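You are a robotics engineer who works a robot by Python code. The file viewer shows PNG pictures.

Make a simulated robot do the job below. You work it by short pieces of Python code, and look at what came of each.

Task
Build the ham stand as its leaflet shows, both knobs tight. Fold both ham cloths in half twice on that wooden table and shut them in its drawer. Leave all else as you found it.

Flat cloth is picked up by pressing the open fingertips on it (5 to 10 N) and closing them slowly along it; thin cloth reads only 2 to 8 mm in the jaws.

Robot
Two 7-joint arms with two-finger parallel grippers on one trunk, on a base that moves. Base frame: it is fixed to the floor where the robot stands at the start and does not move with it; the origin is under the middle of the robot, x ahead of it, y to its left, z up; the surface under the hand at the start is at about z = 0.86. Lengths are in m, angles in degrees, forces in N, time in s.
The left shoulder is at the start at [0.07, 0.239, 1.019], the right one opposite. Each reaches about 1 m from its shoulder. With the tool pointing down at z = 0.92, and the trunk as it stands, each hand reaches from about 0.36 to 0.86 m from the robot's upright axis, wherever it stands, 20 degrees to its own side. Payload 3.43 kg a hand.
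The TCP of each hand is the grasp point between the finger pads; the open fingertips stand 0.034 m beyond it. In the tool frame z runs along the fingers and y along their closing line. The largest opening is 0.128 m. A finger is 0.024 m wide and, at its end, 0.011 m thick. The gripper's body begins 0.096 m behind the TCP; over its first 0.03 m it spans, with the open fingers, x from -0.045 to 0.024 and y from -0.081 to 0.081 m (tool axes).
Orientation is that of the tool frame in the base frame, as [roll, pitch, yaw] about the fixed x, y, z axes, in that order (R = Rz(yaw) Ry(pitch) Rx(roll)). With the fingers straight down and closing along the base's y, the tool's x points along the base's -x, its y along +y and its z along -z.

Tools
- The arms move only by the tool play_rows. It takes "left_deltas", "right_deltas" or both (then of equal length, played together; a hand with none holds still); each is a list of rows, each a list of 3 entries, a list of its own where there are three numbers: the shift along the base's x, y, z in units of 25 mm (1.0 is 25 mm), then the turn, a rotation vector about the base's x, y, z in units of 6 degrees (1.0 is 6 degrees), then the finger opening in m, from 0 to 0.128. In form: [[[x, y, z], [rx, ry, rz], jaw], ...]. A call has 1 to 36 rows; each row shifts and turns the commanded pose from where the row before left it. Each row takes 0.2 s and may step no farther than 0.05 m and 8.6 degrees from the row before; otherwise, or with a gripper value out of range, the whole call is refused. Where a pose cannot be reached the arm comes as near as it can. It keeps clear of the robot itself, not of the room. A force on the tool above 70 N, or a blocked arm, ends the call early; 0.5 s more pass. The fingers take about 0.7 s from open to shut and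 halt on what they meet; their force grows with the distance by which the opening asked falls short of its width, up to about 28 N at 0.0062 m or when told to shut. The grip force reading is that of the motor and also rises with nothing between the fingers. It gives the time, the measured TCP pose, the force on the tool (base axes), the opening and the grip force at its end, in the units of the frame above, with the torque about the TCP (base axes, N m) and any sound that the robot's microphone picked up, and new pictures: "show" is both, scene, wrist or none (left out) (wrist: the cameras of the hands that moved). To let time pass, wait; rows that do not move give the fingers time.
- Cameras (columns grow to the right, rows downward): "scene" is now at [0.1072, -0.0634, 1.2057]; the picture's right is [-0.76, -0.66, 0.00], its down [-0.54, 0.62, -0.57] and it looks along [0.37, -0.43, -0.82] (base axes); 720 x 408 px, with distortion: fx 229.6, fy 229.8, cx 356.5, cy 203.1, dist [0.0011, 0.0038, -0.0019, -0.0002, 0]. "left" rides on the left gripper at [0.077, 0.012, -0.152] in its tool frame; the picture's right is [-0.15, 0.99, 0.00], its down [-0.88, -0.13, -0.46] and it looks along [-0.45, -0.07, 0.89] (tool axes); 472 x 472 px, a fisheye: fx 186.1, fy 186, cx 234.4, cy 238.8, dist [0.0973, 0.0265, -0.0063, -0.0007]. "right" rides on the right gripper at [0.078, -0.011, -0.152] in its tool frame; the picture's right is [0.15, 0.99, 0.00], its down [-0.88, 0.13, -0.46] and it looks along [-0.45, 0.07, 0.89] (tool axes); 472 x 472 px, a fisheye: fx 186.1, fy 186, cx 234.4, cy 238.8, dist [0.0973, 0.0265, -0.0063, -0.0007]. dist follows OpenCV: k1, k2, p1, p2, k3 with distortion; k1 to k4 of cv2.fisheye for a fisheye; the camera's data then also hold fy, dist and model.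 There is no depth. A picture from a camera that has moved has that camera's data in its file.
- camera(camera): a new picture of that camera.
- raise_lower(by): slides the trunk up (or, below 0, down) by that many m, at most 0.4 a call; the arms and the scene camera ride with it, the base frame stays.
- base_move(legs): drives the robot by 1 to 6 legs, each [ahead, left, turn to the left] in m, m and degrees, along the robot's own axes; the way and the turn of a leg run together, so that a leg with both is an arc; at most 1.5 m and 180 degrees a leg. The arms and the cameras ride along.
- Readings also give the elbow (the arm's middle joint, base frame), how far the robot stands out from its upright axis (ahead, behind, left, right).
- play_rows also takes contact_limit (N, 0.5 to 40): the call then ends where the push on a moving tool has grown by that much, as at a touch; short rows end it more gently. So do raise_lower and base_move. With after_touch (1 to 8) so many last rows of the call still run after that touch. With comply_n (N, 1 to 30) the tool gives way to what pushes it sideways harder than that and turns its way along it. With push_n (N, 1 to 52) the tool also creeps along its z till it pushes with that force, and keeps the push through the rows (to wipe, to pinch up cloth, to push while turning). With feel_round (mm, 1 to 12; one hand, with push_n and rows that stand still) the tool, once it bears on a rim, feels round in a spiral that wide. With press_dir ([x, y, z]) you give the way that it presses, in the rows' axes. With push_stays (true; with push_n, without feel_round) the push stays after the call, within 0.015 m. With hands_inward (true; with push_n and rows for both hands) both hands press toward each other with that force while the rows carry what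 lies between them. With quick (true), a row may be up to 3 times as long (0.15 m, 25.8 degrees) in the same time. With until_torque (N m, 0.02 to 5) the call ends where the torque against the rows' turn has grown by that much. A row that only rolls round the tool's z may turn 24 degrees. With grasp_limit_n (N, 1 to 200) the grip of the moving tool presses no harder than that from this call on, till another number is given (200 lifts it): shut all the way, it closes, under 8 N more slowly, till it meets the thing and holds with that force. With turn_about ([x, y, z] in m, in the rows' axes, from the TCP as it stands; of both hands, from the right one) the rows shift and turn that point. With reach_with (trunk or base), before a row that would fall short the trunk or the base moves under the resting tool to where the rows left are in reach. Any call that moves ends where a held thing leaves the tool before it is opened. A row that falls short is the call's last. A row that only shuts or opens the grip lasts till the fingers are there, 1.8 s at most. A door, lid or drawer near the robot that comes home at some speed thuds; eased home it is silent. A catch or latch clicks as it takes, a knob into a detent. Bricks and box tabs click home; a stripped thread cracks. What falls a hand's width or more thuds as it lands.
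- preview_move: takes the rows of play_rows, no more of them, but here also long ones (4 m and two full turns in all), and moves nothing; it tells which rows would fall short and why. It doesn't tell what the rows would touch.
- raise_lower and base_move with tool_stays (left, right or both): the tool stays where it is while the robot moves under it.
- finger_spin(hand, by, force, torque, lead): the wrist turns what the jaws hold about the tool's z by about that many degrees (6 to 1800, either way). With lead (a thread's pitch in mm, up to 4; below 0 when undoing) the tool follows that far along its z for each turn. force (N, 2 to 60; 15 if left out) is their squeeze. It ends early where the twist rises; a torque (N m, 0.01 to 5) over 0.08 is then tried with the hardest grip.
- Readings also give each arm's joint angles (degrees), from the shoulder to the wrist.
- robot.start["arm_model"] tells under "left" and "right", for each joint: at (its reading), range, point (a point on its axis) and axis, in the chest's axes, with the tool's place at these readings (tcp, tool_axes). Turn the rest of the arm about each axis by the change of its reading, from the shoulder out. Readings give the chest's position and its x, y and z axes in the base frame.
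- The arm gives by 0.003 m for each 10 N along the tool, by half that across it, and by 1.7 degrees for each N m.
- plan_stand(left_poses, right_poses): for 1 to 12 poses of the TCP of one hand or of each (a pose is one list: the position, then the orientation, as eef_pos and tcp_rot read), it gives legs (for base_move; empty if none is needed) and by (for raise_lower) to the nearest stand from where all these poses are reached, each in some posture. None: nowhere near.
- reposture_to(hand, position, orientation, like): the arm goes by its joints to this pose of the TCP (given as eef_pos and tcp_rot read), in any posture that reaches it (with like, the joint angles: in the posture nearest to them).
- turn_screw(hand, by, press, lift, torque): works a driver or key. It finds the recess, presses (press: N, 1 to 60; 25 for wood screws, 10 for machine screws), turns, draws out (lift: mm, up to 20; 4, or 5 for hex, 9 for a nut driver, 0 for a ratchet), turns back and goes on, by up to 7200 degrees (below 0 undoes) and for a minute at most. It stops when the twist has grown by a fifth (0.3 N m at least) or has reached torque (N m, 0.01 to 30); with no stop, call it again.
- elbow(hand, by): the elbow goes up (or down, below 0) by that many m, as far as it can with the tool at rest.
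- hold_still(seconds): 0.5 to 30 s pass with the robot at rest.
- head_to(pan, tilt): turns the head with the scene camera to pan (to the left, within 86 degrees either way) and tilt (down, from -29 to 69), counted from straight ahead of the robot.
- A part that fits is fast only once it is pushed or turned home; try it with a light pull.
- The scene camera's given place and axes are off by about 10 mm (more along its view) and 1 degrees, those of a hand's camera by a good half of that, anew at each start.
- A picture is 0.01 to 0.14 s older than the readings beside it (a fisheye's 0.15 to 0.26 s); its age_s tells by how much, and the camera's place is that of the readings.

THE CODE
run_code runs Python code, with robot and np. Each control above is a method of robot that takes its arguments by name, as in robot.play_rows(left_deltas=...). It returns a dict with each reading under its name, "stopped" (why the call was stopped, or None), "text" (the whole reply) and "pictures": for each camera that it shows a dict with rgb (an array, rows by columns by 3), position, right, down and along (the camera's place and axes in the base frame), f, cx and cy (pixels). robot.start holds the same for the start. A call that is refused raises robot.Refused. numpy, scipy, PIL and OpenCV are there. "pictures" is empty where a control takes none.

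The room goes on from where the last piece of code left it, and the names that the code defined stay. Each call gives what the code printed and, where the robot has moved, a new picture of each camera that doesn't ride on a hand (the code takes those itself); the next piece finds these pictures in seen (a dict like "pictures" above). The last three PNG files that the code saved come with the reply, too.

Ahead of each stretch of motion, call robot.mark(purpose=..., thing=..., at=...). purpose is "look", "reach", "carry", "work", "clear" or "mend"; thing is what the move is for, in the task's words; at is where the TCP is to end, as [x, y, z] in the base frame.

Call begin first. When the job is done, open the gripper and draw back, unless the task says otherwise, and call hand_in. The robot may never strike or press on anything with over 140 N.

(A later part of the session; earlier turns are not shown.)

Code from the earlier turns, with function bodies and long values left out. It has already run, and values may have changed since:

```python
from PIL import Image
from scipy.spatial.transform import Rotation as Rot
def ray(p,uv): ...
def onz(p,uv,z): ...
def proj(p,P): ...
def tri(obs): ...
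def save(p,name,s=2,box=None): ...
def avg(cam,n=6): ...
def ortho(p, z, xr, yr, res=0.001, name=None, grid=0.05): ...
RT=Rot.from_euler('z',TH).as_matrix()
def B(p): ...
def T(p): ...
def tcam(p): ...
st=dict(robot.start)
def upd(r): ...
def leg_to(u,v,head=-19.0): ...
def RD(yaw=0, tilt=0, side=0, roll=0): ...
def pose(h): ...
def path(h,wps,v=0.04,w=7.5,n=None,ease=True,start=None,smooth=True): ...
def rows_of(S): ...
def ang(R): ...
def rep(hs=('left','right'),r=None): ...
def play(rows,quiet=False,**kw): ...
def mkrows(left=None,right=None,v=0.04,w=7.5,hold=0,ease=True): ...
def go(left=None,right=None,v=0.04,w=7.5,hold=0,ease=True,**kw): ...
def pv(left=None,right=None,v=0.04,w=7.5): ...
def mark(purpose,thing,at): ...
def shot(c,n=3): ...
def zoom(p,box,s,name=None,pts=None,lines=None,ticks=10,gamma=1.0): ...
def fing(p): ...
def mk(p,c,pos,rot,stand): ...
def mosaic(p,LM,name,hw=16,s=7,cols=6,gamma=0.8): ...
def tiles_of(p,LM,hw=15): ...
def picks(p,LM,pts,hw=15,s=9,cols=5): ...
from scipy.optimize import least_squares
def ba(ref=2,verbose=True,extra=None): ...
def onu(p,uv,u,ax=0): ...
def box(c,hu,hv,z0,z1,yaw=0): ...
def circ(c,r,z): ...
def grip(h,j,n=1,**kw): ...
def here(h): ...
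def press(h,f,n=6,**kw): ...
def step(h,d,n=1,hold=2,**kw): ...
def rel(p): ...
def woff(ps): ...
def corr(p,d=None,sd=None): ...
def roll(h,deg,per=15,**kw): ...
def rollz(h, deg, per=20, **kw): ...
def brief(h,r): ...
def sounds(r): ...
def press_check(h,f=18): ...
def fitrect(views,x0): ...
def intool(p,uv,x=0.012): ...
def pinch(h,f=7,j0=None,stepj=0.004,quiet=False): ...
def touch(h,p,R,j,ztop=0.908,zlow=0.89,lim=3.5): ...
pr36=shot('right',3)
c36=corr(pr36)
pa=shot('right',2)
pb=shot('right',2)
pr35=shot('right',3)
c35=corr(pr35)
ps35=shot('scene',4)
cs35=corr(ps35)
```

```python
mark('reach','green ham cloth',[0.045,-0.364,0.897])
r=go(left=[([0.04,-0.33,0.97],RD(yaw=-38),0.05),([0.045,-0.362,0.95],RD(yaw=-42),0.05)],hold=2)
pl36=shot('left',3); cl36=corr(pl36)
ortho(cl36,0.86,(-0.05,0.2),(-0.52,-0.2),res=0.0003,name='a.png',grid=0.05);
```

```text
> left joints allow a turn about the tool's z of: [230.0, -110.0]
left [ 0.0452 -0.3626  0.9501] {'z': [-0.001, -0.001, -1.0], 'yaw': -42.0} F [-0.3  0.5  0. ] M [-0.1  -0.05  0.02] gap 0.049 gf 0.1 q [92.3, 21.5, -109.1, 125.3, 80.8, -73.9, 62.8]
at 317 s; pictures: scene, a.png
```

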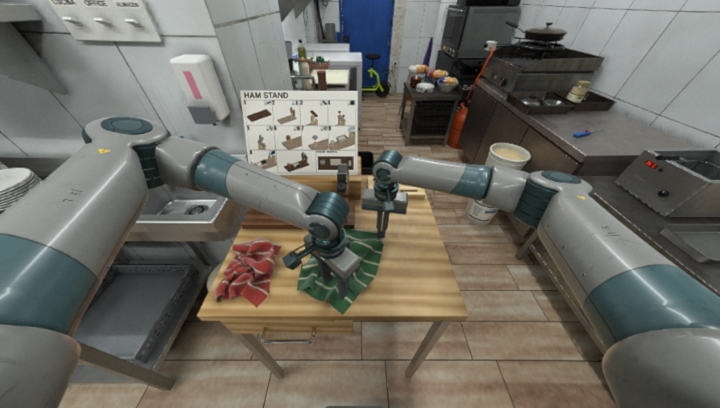

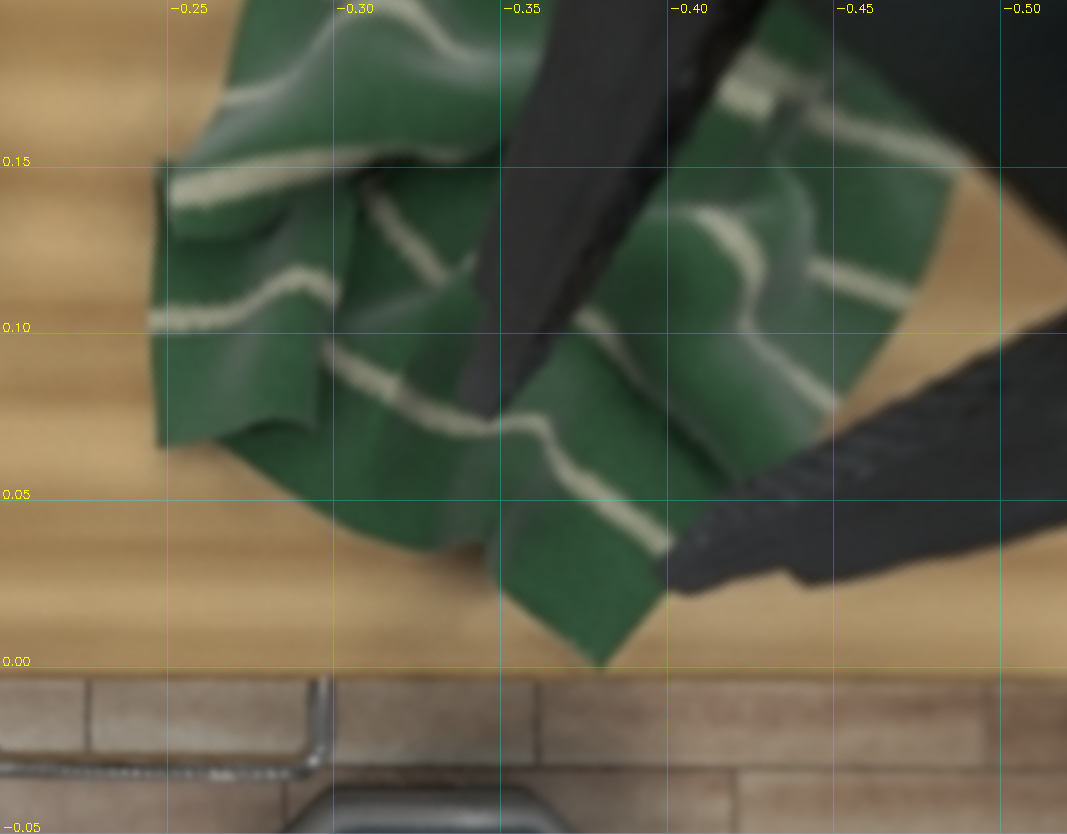

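```python
touch('left',[0.0365,-0.363],RD(yaw=-39),0.05,ztop=0.908)
pa=shot('left',2)
r=pinch('left',8,stepj=0.005)
pb=shot('left',2)
Image.fromarray(np.hstack([zoom(corr(p),(190,170,290,280),7,gamma=0.7) for p in(pa,pb)])).save('a.png')
```

```text
touch at [ 0.0356 -0.3631  0.896 ] True
  > left joints allow a turn about the tool's z of: [250.0, -110.0]
left [ 0.0362 -0.363   0.8957] {'z': [-0.001, -0.004, -1.0], 'yaw': -39.1} F [-0.1  0.2  7.3] M [-0.14 -0.03  0.01] gap 0.0081 gf 12.8 q [86.1, 20.9, -111.9, 123.8, 73.3, -72.8, 67.0]
at 328 s; pictures: scene, a.png
```

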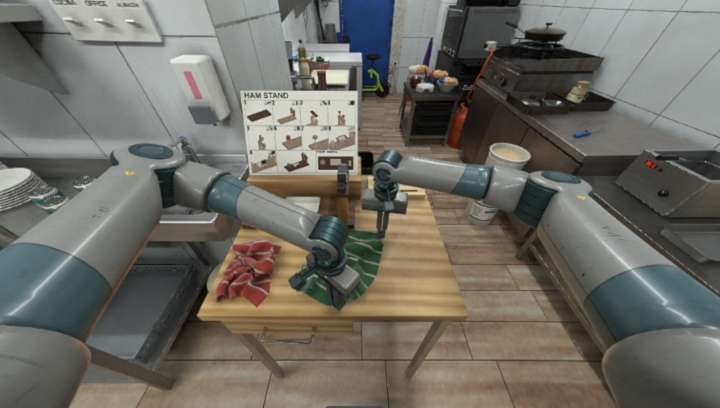

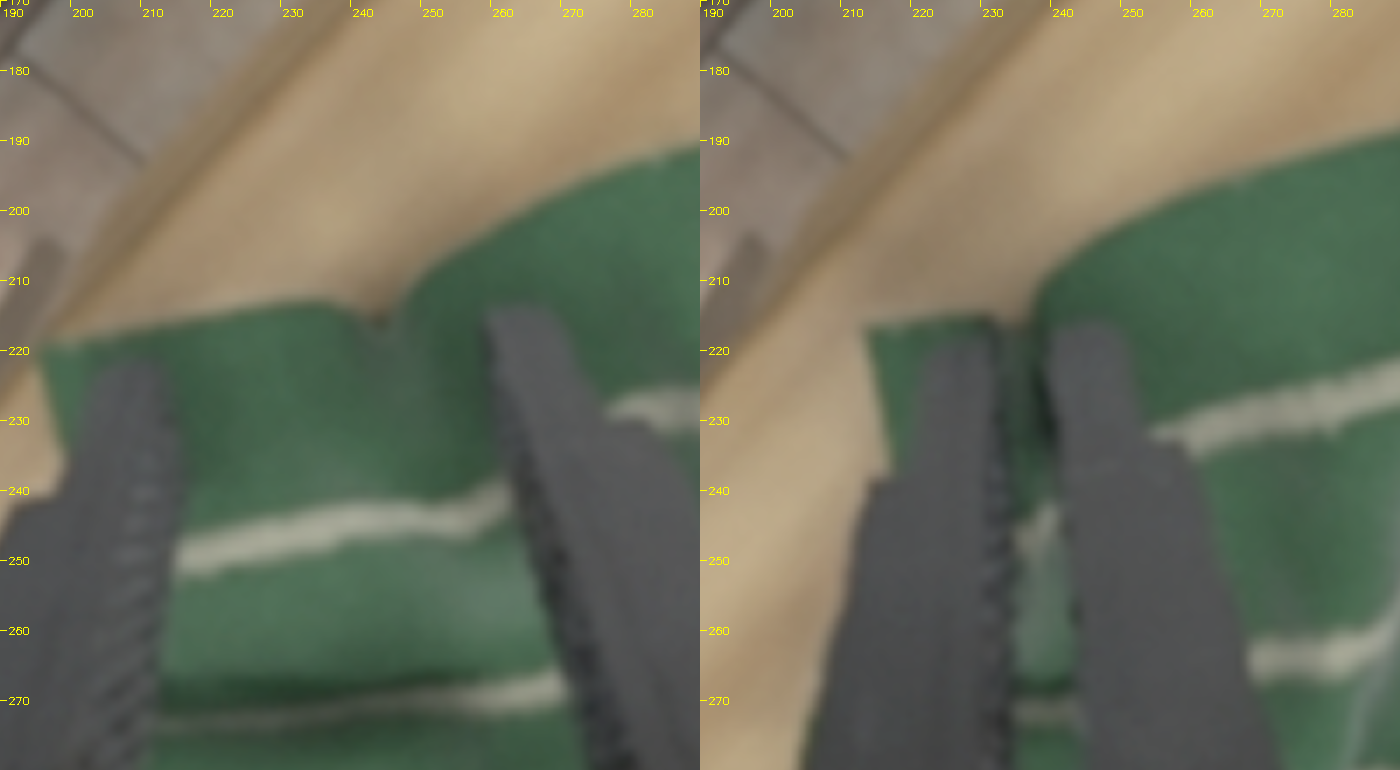

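```python
r=grip('left',0.0)
AM=robot.start['arm_model']
def fk(h,q):
    m=AM[h]; M=np.eye(4); pts=[]
    for i in range(7):
        a=np.array(m['axis'][i]); a/=np.linalg.norm(a); p=np.array(m['point'][i])
        pts.append(M[:3,:3]@p+M[:3,3])
        E=np.eye(4); E[:3,:3]=Rot.from_rotvec(a*np.radians(q[i]-m['at'][i])).as_matrix(); E[:3,3]=p-E[:3,:3]@p; M=M@E
    return M[:3,:3]@np.array(m['tcp'])+M[:3,3], M[:3,:3]@np.array(m['tool_axes']).T, pts
def chest(base=None):
    if base is None: return T(st['chest position']), RT.T@np.array(st['chest axes']).T
    return np.array([base[0],base[1],base[3] if len(base)>3 else T(st['chest position'])[2]]), Rot.from_euler('z',base[2],degrees=True).as_matrix()
def ik(h,p,R,q0=None,base=None,wq=0.002):
    c,C=chest(base); pl_=C.T@(np.array(p)-c); Rl=C.T@R
    q0=np.array(st[h+'_joint angles'] if q0 is None else q0,float); rg=np.array(AM[h]['range'],float); lo,hi=rg[:,0]+1,rg[:,1]-1
    def f(q):
        a,b,_=fk(h,q); return np.r_[(a-pl_)*1000,np.degrees(Rot.from_matrix(b@Rl.T).as_rotvec()),wq*(q-q0)]
    s=least_squares(f,np.clip(q0,lo+.01,hi-.01),bounds=(lo,hi)); 
    return np.round(s.x), round(float(np.linalg.norm(s.fun[:3])),1), round(float(np.linalg.norm(s.fun[3:6])),1), np.round(C@fk(h,s.x)[2][3]+c,2)
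for h in('left','right'):
    a,b,_=fk(h,st[h+'_joint angles']); c,C=chest(); print(C@a+c,here(h))
for base in(None,(-0.39,-0.30,-25)):
  for p in([-0.03,-0.69,1.12],[0.2,-0.69,0.95],[0.07,-0.69,0.9]):
    for y in(-60,-90): print(base,p,y,ik('right',p,RD(yaw=y),base=base))
```

```text
> left joints allow a turn about the tool's z of: [250.0, -110.0]
left [ 0.0362 -0.363   0.8957] {'z': [-0.001, -0.004, -1.0], 'yaw': -39.1} F [-0.3  0.1  6.8] M [-0.13 -0.05  0.01] gap 0.0081 gf 13.5 q [86.1, 20.9, -111.8, 123.8, 73.3, -72.9, 67.0]
[ 0.0341 -0.3616  0.8975] [ 0.0362 -0.363   0.8957]
[ 0.2477 -0.4996  0.9246] [ 0.2497 -0.5012  0.9216]
None [-0.03, -0.69, 1.12] -60 (array([  69.,   56.,  -47.,  143.,  108., -114.,  147.]), 1.0, 4.1, array([-0.07, -0.99,  1.21]))
None [-0.03, -0.69, 1.12] -90 (array([ 97.,  63., -81., 143., 108., -96., 171.]), 1.0, 4.1, array([-0.1 , -1.02,  1.31]))
None [0.2, -0.69, 0.95] -60 (array([ 76.,  49., -85., 104.,  80., -87., 115.]), 0.0, 0.0, array([-0.02, -0.95,  1.21]))
None [0.2, -0.69, 0.95] -90 (array([ 75.,  48., -83., 104.,  79., -88., 145.]), 0.0, 0.0, array([-0.02, -0.95,  1.2 ]))
None [0.07, -0.69, 0.9] -60 (array([ 67.,  57., -87., 126.,  70., -84., 129.]), 0.0, 0.0, array([-0.08, -0.99,  1.18]))
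None [0.07, -0.69, 0.9] -90 (array([ 64.,  57., -83., 126.,  70., -86., 159.]), 0.0, 0.0, array([-0.08, -0.99,  1.17]))
(-0.39, -0.3, -25) [-0.03, -0.69, 1.12] -60 (array([ 93.,  45., -82., 122.,  98., -97., 113.]), 0.0, 0.0, array([-0.26, -0.94,  1.31]))
(-0.39, -0.3, -25) [-0.03, -0.69, 1.12] -90 (array([ 95.,  46., -84., 122.,  98., -96., 143.]), 0.0, 0.0, array([-0.26, -0.94,  1.31]))
(-0.39, -0.3, -25) [0.2, -0.69, 0.95] -60 (array([ 79.,  20., -86.,  74.,  80., -87.,  88.]), 0.0, 0.0, array([-0.11, -0.82,  1.21]))
(-0.39, -0.3, -25) [0.2, -0.69, 0.95] -90 (array([ 78.,  20., -84.,  74.,  79., -88., 118.]), 0.0, 0.0, array([-0.11, -0.82,  1.2 ]))
(-0.39, -0.3, -25) [0.07, -0.69, 0.9] -60 (array([ 73.,  35., -88., 101.,  75., -85., 102.]), 0.0, 0.0, array([-0.2 , -0.89,  1.17]))
(-0.39, -0.3, -25) [0.07, -0.69, 0.9] -90 (array([ 70.,  35., -85., 101.,  73., -87., 131.]), 0.0, 0.0, array([-0.2 , -0.89,  1.16]))
at 328 s; pictures: scene
```

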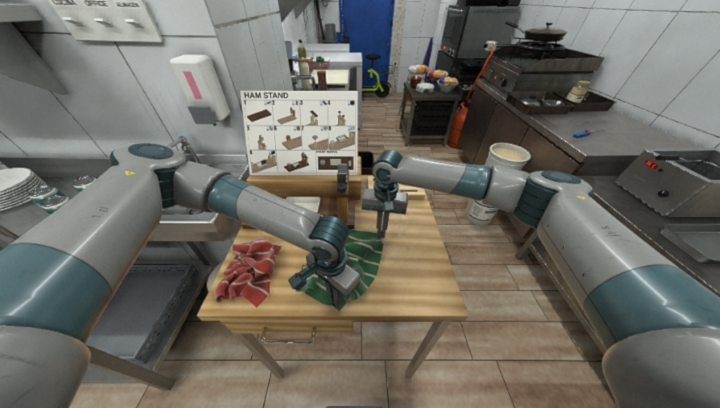

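```python
for base in((-0.47,-0.36,0),(-0.45,-0.33,0),(-0.44,-0.35,-8)):
  for p in([-0.03,-0.69,1.12],[0.2,-0.69,0.95],[0.07,-0.69,0.9]):
    print(base,p,ik('right',p,RD(yaw=-90),base=base)[:3],ik('left',np.array(p)+[0,0.275,0],RD(yaw=-90),base=base)[:3])
```

```text
(-0.47, -0.36, 0) [-0.03, -0.69, 1.12] (array([ 94.,  66., -82., 130.,  99., -98., 154.]), 0.0, 0.0) (array([101.,   9., -89., 113., 101., -88.,  13.]), 0.0, 0.0)
(-0.47, -0.36, 0) [0.2, -0.69, 0.95] (array([ 77.,  44., -83.,  83.,  81., -87., 129.]), 0.0, 0.0) (array([ 86.,   2., -99.,  66.,  90., -80., -26.]), 0.0, 0.0)
(-0.47, -0.36, 0) [0.07, -0.69, 0.9] (array([ 68.,  56., -84., 109.,  75., -82., 143.]), 0.0, 0.0) (array([  86.,    7., -107.,   93.,   85.,  -73.,   -3.]), 0.0, 0.0)
(-0.45, -0.33, 0) [-0.03, -0.69, 1.12] (array([ 93.,  72., -80., 132., 100., -99., 151.]), 0.0, 0.0) (array([101.,   5., -89., 112., 101., -88.,  17.]), 0.0, 0.0)
(-0.45, -0.33, 0) [0.2, -0.69, 0.95] (array([ 76.,  49., -83.,  87.,  81., -86., 128.]), 0.0, 0.0) (array([  86.,   -0., -100.,   67.,   90.,  -80.,  -22.]), 0.0, 0.0)
(-0.45, -0.33, 0) [0.07, -0.69, 0.9] (array([ 68.,  61., -85., 111.,  75., -81., 141.]), 0.0, 0.0) (array([  85.,    3., -107.,   93.,   84.,  -73.,    1.]), 0.0, 0.0)
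(-0.44, -0.35, -8) [-0.03, -0.69, 1.12] (array([ 95.,  58., -83., 129., 100., -97., 153.]), 0.0, 0.0) (array([102.,  15., -90., 122., 102., -86.,  24.]), 0.0, 0.0)
(-0.44, -0.35, -8) [0.2, -0.69, 0.95] (array([ 77.,  36., -83.,  82.,  80., -88., 127.]), 0.0, 0.0) (array([  88.,   14., -102.,   82.,   90.,  -78.,  -14.]), 0.0, 0.0)
(-0.44, -0.35, -8) [0.07, -0.69, 0.9] (array([ 69.,  49., -84., 108.,  74., -85., 141.]), 0.0, 0.0) (array([  87.,   15., -110.,  104.,   82.,  -71.,    9.]), 0.0, 0.0)
at 328 s; pictures: none, as the robot has not moved
```

```python
mark('work','green ham cloth',[0.2,-0.6,1.12])
r=go(left=[([0.04,-0.365,0.95],RD(yaw=-39)),([0.055,-0.39,1.13],RD(yaw=-55))],right=[([0.24,-0.52,0.96],RD(yaw=-22)),([0.20,-0.605,1.13],RD(yaw=-55))],v=0.03,hold=2)
ps37=shot('scene',4); cs37=corr(ps37); zoom(cs37,(270,130,450,330),6,'b.png');
```

```text
> left joints allow a turn about the tool's z of: [220.0, -170.0]
  > right joints allow a turn about the tool's z of: [50.0, -290.0]
left [ 0.055  -0.3897  1.1271] {'z': [0.003, 0.004, -1.0], 'yaw': -55.1} F [-0.4  0.4 -0.6] M [-0.09 -0.05  0.  ] gap 0.0076 gf 13.1 q [106.6, 20.1, -94.2, 122.0, 103.7, -83.5, 45.5]
right [ 0.2006 -0.6035  1.1302] {'z': [-0.002, 0.003, -1.0], 'yaw': -55.1} F [-0.4  0.5 -0.3] M [-0.08 -0.08  0.04] gap 0.0025 gf 27.9 q [91.3, 38.6, -78.0, 104.8, 94.2, -102.0, 121.8]
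at 332 s; pictures: scene, b.png
```

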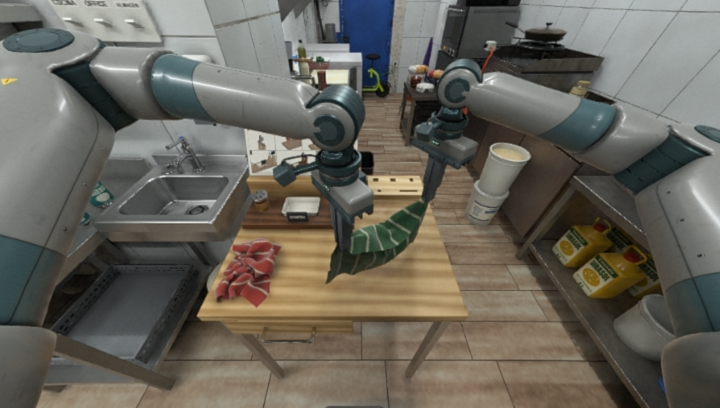

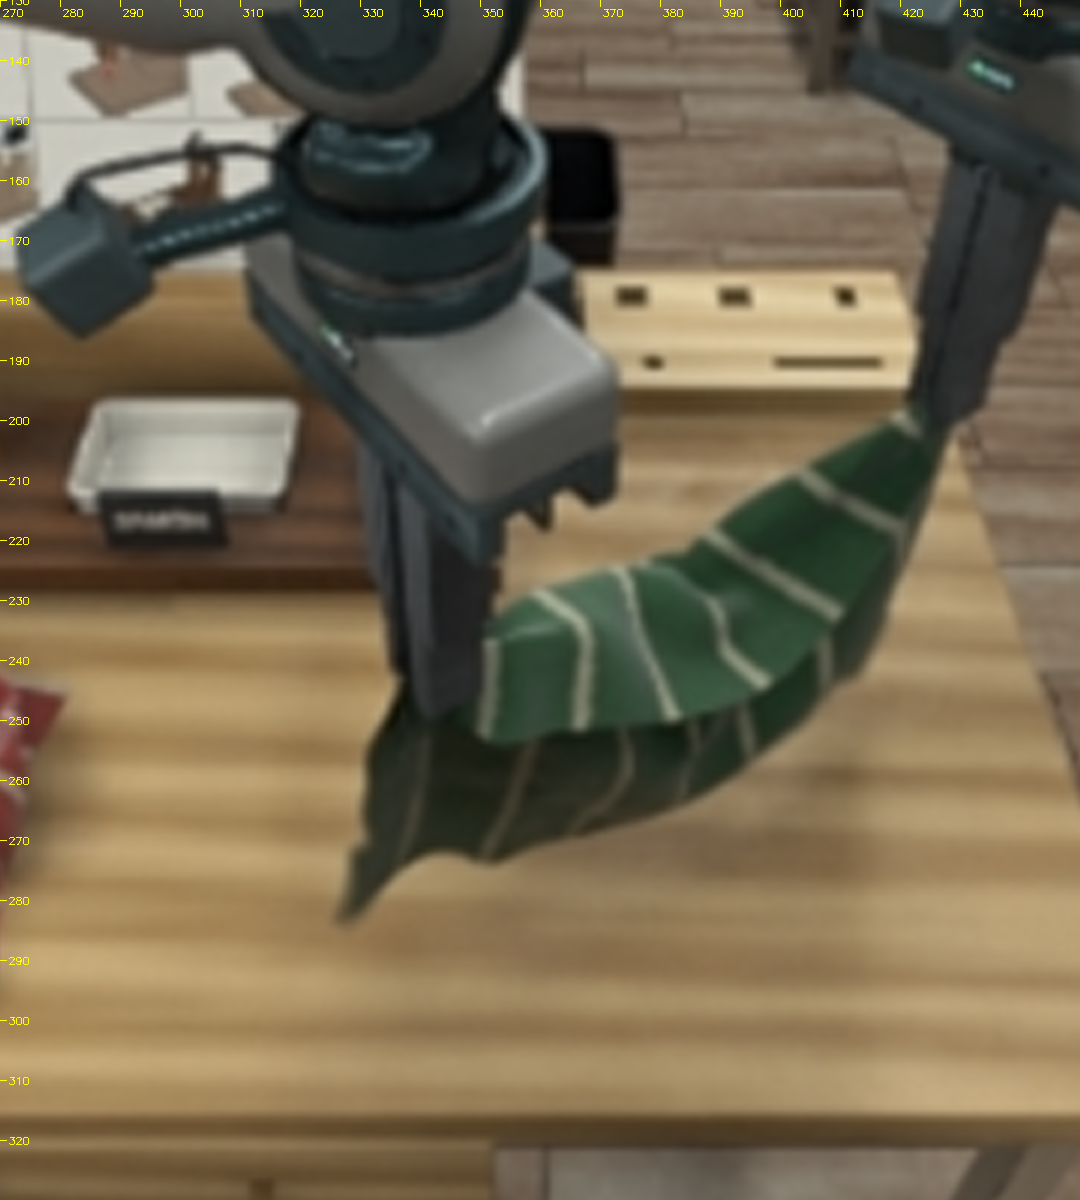

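```python
r=upd(robot.base_move(legs=[leg_to(-0.46,-0.35,-19.0)])); print(r['stopped'],T([*st['robot x, y, heading'][:2],0]),st['robot x, y, heading'])
mark('work','green ham cloth',[-0.03,-0.69,1.12])
r=go(left=[([-0.02,-0.385,1.125],RD(yaw=-72)),([-0.03,-0.412,1.12],RD(yaw=-90))],right=[([0.06,-0.645,1.125],RD(yaw=-72)),([-0.03,-0.69,1.12],RD(yaw=-90))],v=0.03,hold=4)
ps38=shot('scene',4); cs38=corr(ps38); zoom(cs38,(330,150,560,370),5,'b.png',gamma=0.75)
pr38=shot('right',2); pl38=shot('left',2)
Image.fromarray(np.hstack([zoom(corr(p),(130,20,350,300),3.5,gamma=0.7,ticks=20) for p in(pl38,pr38)])).save('a.png')
```

```text
None [-0.461  -0.3507  0.    ] [-0.2301, -0.2135, -19.1]
  > left joints allow a turn about the tool's z of: [190.0, -200.0]
  > right joints allow a turn about the tool's z of: [10.0, -330.0]
left [-0.0307 -0.4115  1.1208] {'z': [-0.002, 0.002, -1.0], 'yaw': -89.8} F [-0.4  0.4 -0.3] M [-0.09 -0.05  0.01] gap 0.0078 gf 12.8 q [103.0, 8.9, -90.8, 115.5, 102.1, -85.6, 16.2]
right [-0.0307 -0.6897  1.1203] {'z': [0.0, 0.002, -1.0], 'yaw': -90.2} F [-0.4  0.4  0. ] M [-0.06 -0.08  0.03] gap 0.0025 gf 28.1 q [89.2, 67.8, -74.1, 132.9, 100.0, -101.1, 156.3]
at 339 s; pictures: scene, b.png, a.png
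```

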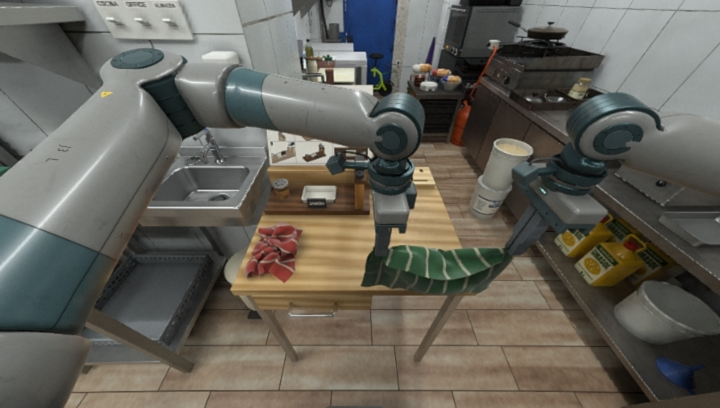

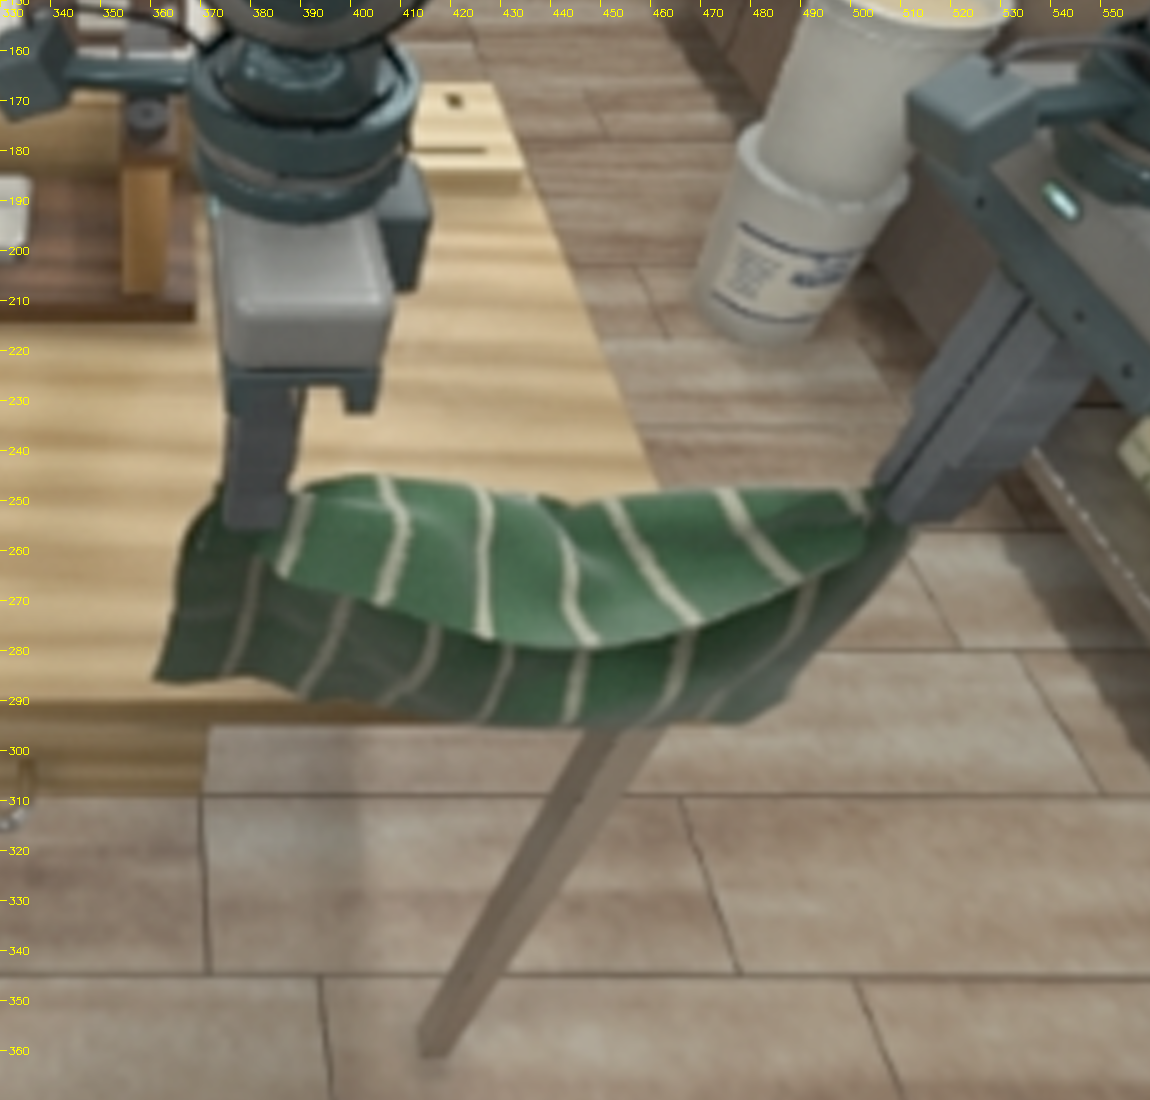

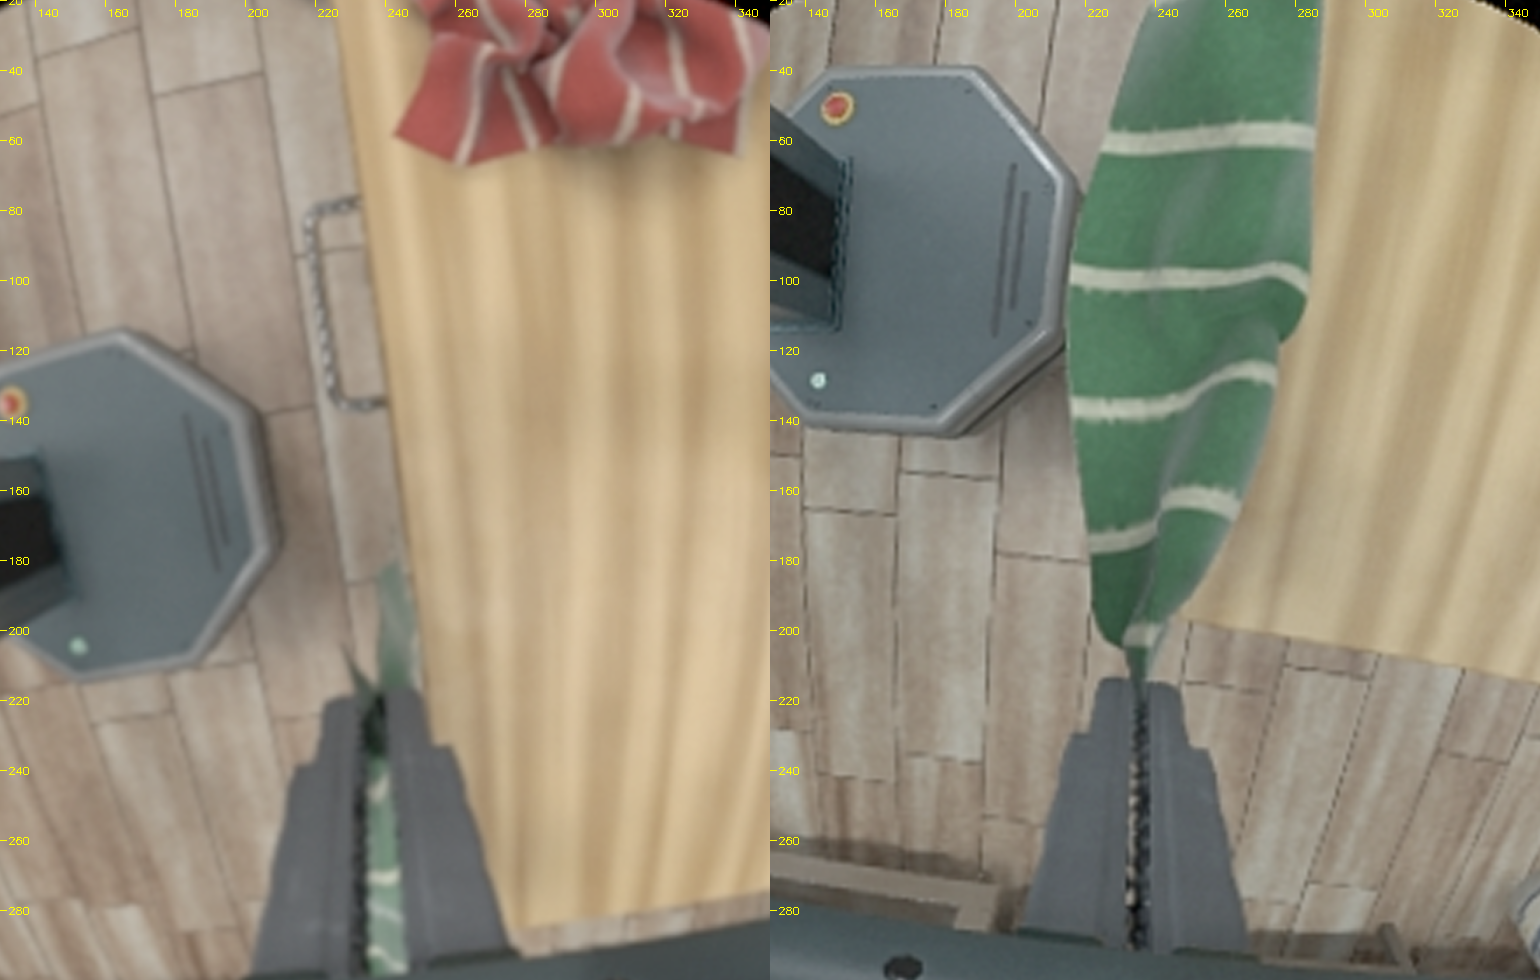

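```python
VL,VR=-0.388,-0.69
WL=[([-0.045,VL,1.06],RD(yaw=-90)),([-0.045,VL,0.97],),([0.02,VL,0.955],),([0.185,VL,0.95],)]
WR=[([-0.045,VR,1.06],RD(yaw=-86)),([-0.045,VR,0.97],),([0.02,VR,0.955],RD(yaw=-88)),([0.185,VR,0.95],RD(yaw=-90))]
pv(left=WL,right=WR,v=0.022)
r=go(left=WL,right=WR,v=0.022,hold=2)
ps39=shot('scene',4); cs39=corr(ps39); zoom(cs39,(330,170,500,320),6,'b.png',gamma=0.75)
pr39=shot('right',2); pl39=shot('left',2)
Image.fromarray(np.vstack([ortho(corr(p),0.86,(-0.05,0.27),(-0.76,-0.3),res=0.0005) for p in(pl39,pr39)])).save('a.png')
```

```text
19 rows: every row is in reach
  > left joints allow a turn about the tool's z of: [150.0, -190.0]
  > right joints allow a turn about the tool's z of: [40.0, -300.0]
left [ 0.1843 -0.3874  0.9487] {'z': [-0.002, -0.003, -1.0], 'yaw': -90.2} F [-0.7  0.4 -0.2] M [-0.1  -0.1   0.02] gap 0.0076 gf 12.9 q [88.0, 7.6, -102.3, 77.9, 90.6, -77.0, -19.8]
right [ 0.1846 -0.6899  0.9501] {'z': [0.0, -0.005, -1.0], 'yaw': -89.8} F [-0.7  0.4  0.4] M [-0.06 -0.14  0.04] gap 0.0025 gf 27.4 q [77.1, 48.7, -84.4, 91.5, 80.9, -86.2, 132.6]
at 345 s; pictures: scene, b.png, a.png
```

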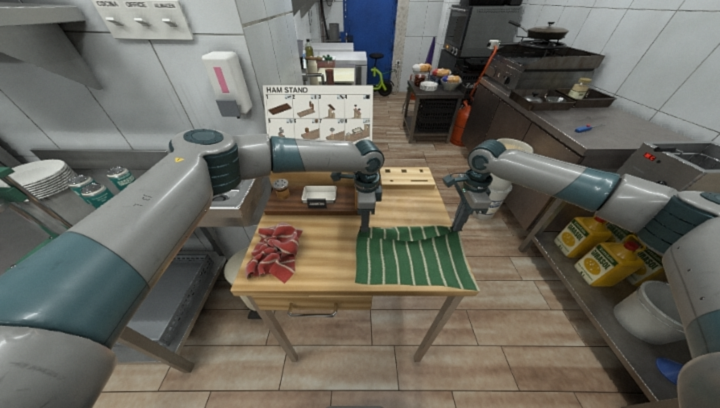

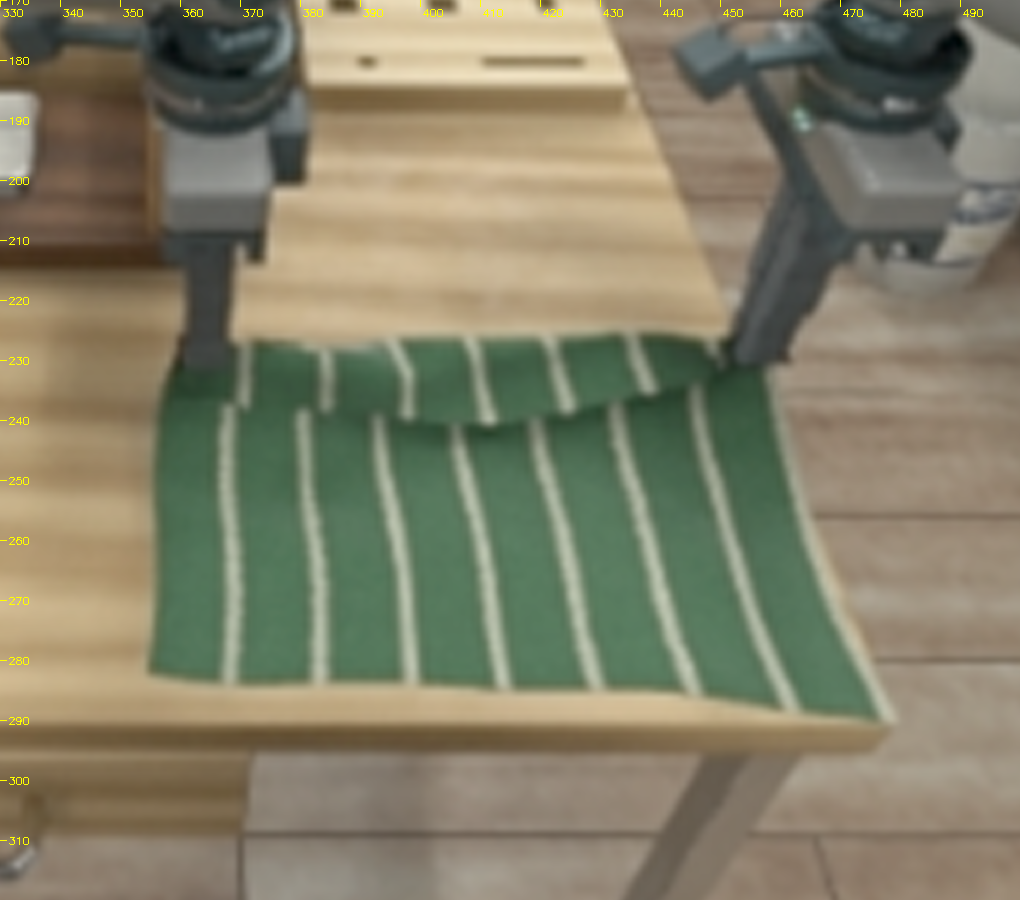

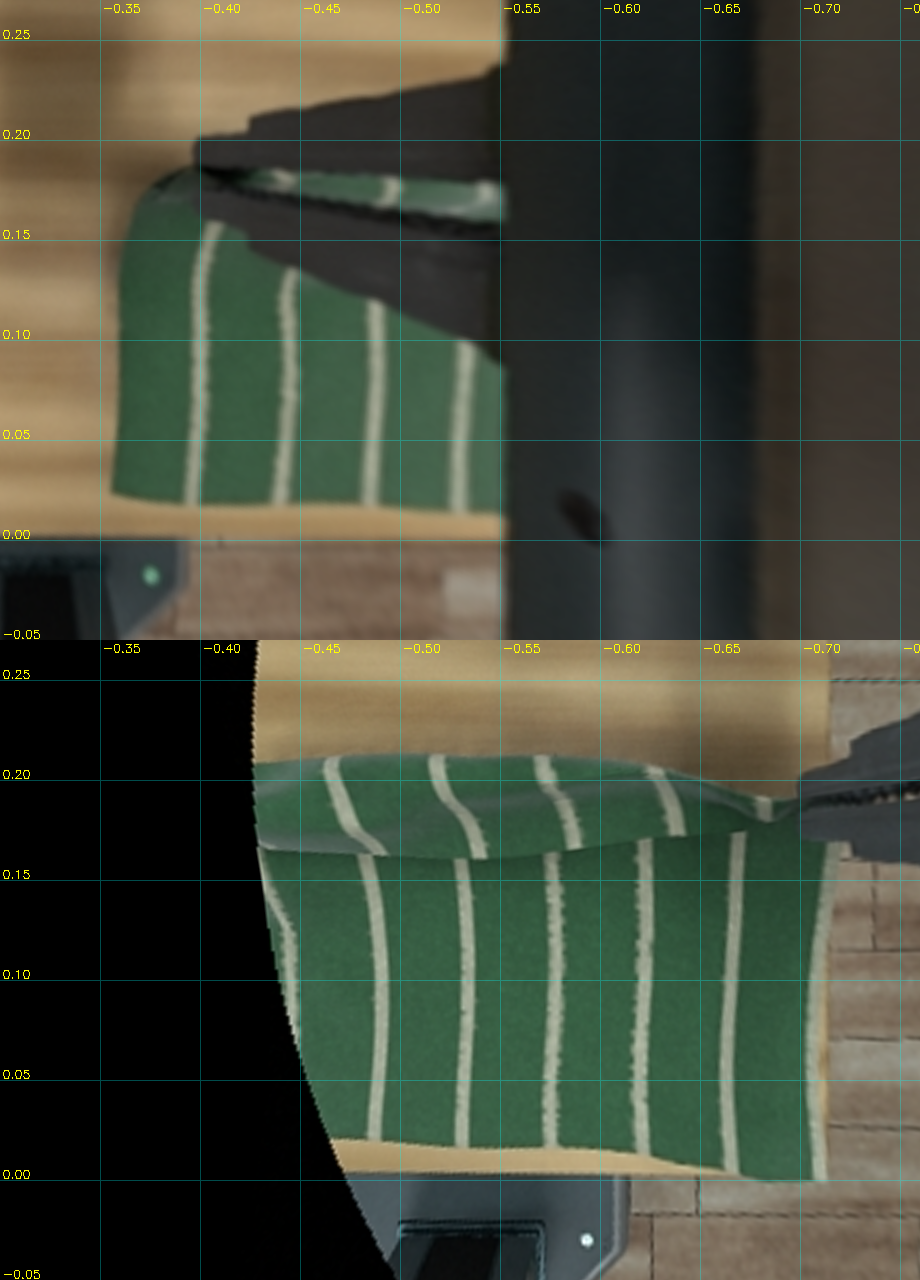

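```python
mark('work','green ham cloth',[0.057,VR,0.903])
r=go(left=[([0.19,VL,0.948],RD(yaw=-90))],right=[([0.212,VR,0.948],RD(yaw=-90))],v=0.015,quiet=True)
pr40=shot('right',1)
r=go(left=[([0.15,VL+0.003,0.975],RD(yaw=-90)),([0.09,VL+0.006,0.975],),([0.068,VL+0.008,0.95],),([0.072,VL+0.008,0.925],),([0.08,VL+0.008,0.905],)],
     right=[([0.155,VR,0.98],RD(yaw=-90)),([0.08,VR,0.98],),([0.048,VR,0.95],),([0.052,VR,0.925],),([0.06,VR,0.905],)],v=0.02,hold=2)
ps41=shot('scene',4); cs41=corr(ps41); zoom(cs41,(330,200,500,320),7,'b.png',gamma=0.75)
pr41=shot('right',2); pl41=shot('left',2)
Image.fromarray(np.vstack([ortho(corr(p),0.862,(-0.05,0.22),(-0.76,-0.3),res=0.0005) for p in(pl41,pr41)])).save('a.png')
```

```text
> left joints allow a turn about the tool's z of: [170.0, -190.0]
  > right joints allow a turn about the tool's z of: [30.0, -320.0]
left [ 0.0791 -0.3802  0.905 ] {'z': [0.002, 0.007, -1.0], 'yaw': -89.7} F [-0.5 -0.1  0.3] M [-0.04 -0.07  0.02] gap 0.0078 gf 13.4 q [86.0, 11.2, -106.5, 98.3, 83.1, -73.8, -1.1]
right [ 0.0589 -0.6902  0.9064] {'z': [-0.002, 0.005, -1.0], 'yaw': -90.1} F [-0.7 -0.7  4.5] M [ 0.02 -0.09  0.04] gap 0.0025 gf 28.0 q [69.9, 59.8, -85.9, 114.3, 75.3, -81.8, 145.4]
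at 349 s; pictures: scene, b.png, a.png
```

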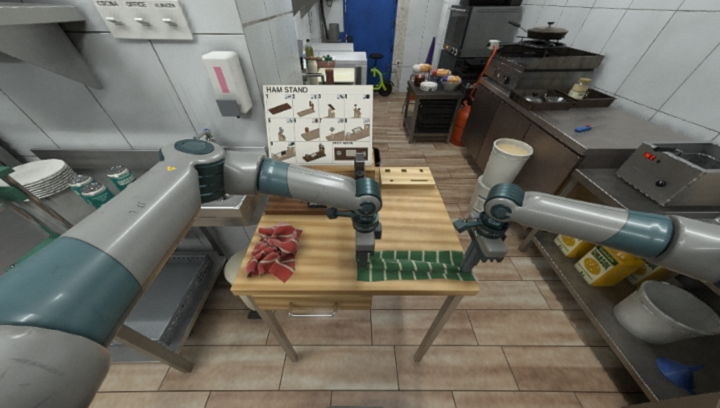

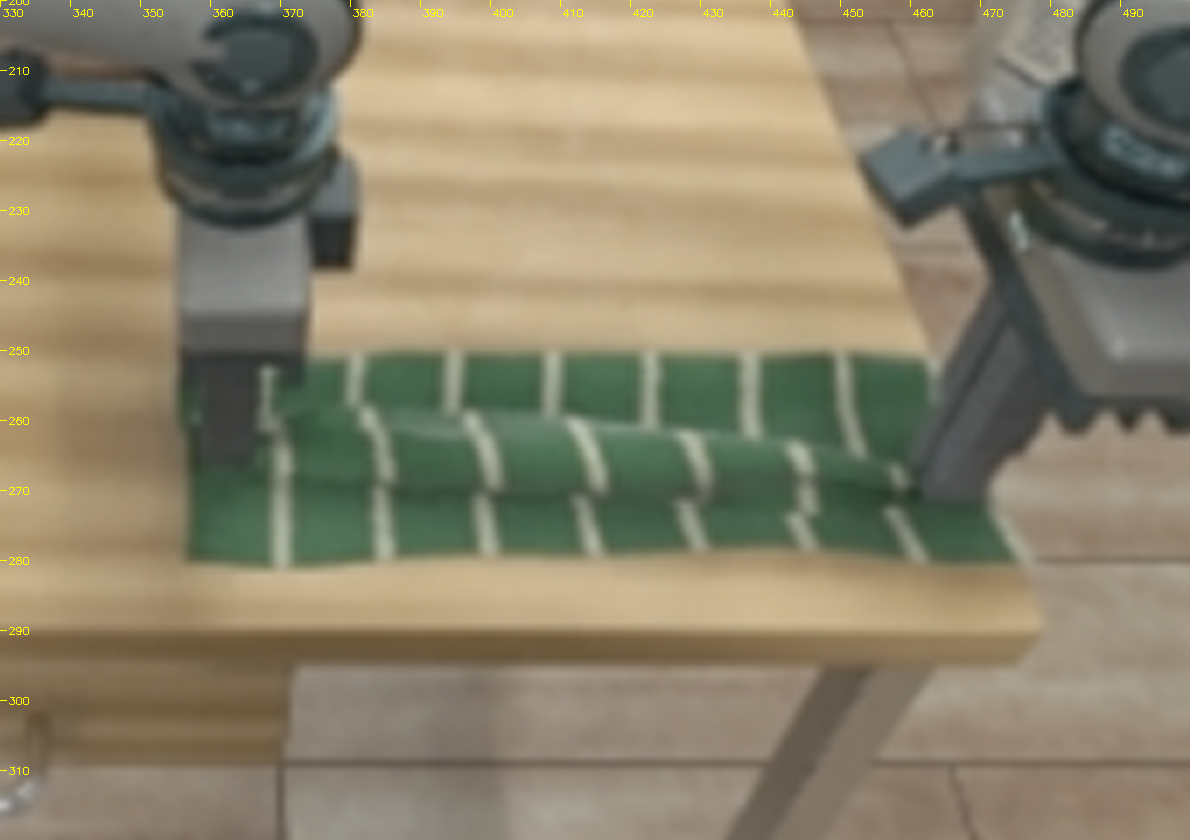

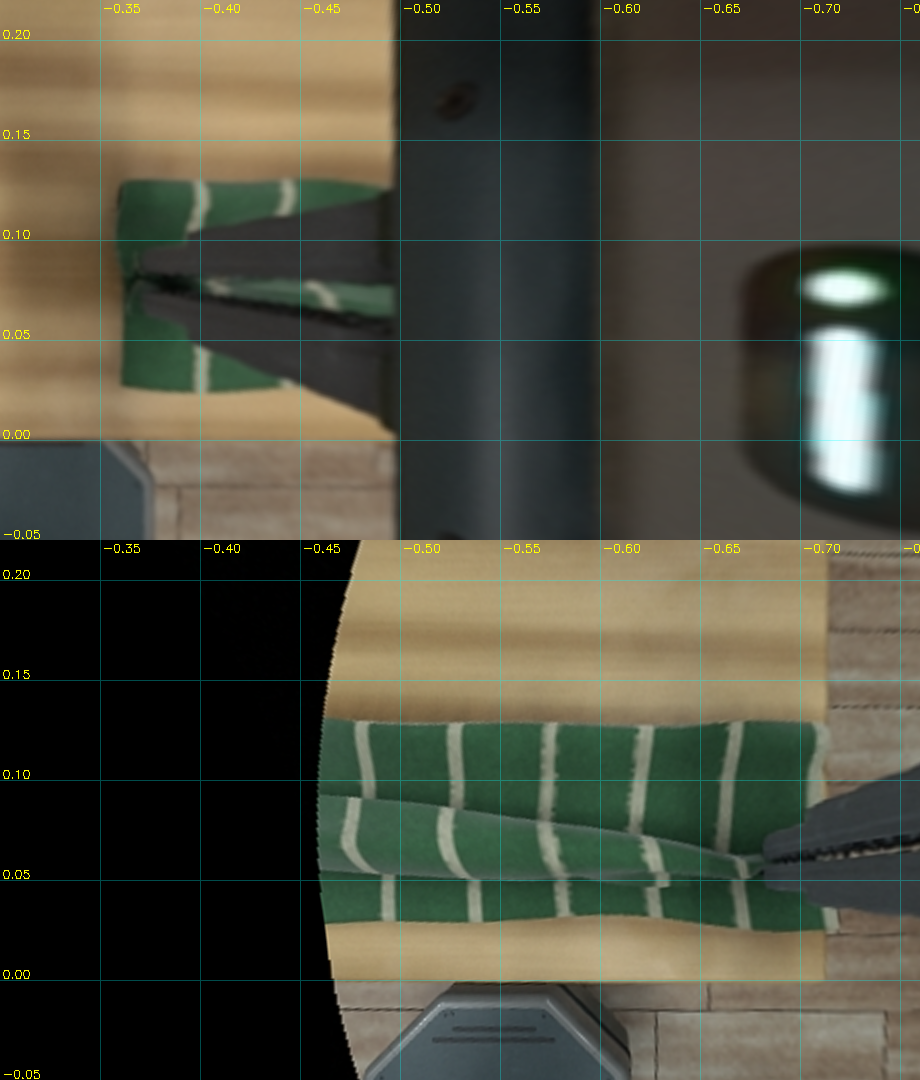

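```python
mark('clear','green ham cloth',[0.06,VR,0.96])
rowsL=[];rowsR=[]
for j in(0.013,0.02,0.028,0.036,0.044,0.052,0.06):
    rowsL.append([[0,0,0],[0,0,0],j]); rowsR.append([[0,0,0],[0,0,0],min(j,0.05)])
rowsR[0][0]=[0,0,0.12]
r=play({'left':rowsL+[rowsL[-1]],'right':rowsR+[rowsR[-1]]})
pr42=shot('right',2); pl42=shot('left',2)
Image.fromarray(np.vstack([ortho(corr(p),0.862,(-0.05,0.22),(-0.76,-0.3),res=0.0005) for p in(pl42,pr42)])).save('a.png')
ps42=shot('scene',4); zoom(corr(ps42),(330,200,500,320),7,'b.png',gamma=0.75);
```

```text
> left joints allow a turn about the tool's z of: [170.0, -190.0]
  > right joints allow a turn about the tool's z of: [30.0, -320.0]
left [ 0.0798 -0.3804  0.9048] {'z': [-0.0, 0.003, -1.0], 'yaw': -89.7} F [-0.3  0.2 -0.4] M [-0.05 -0.05  0.01] gap 0.0599 gf 0.0 q [85.9, 11.3, -106.4, 98.3, 83.1, -73.8, -1.1]
right [ 0.0597 -0.69    0.9078] {'z': [-0.005, 0.009, -1.0], 'yaw': -90.1} F [-0.3  0.1 -0.1] M [-0.02 -0.06  0.  ] gap 0.0496 gf 0.0 q [70.0, 59.9, -85.8, 114.3, 75.8, -82.0, 145.1]
at 351 s; pictures: scene, a.png, b.png
```

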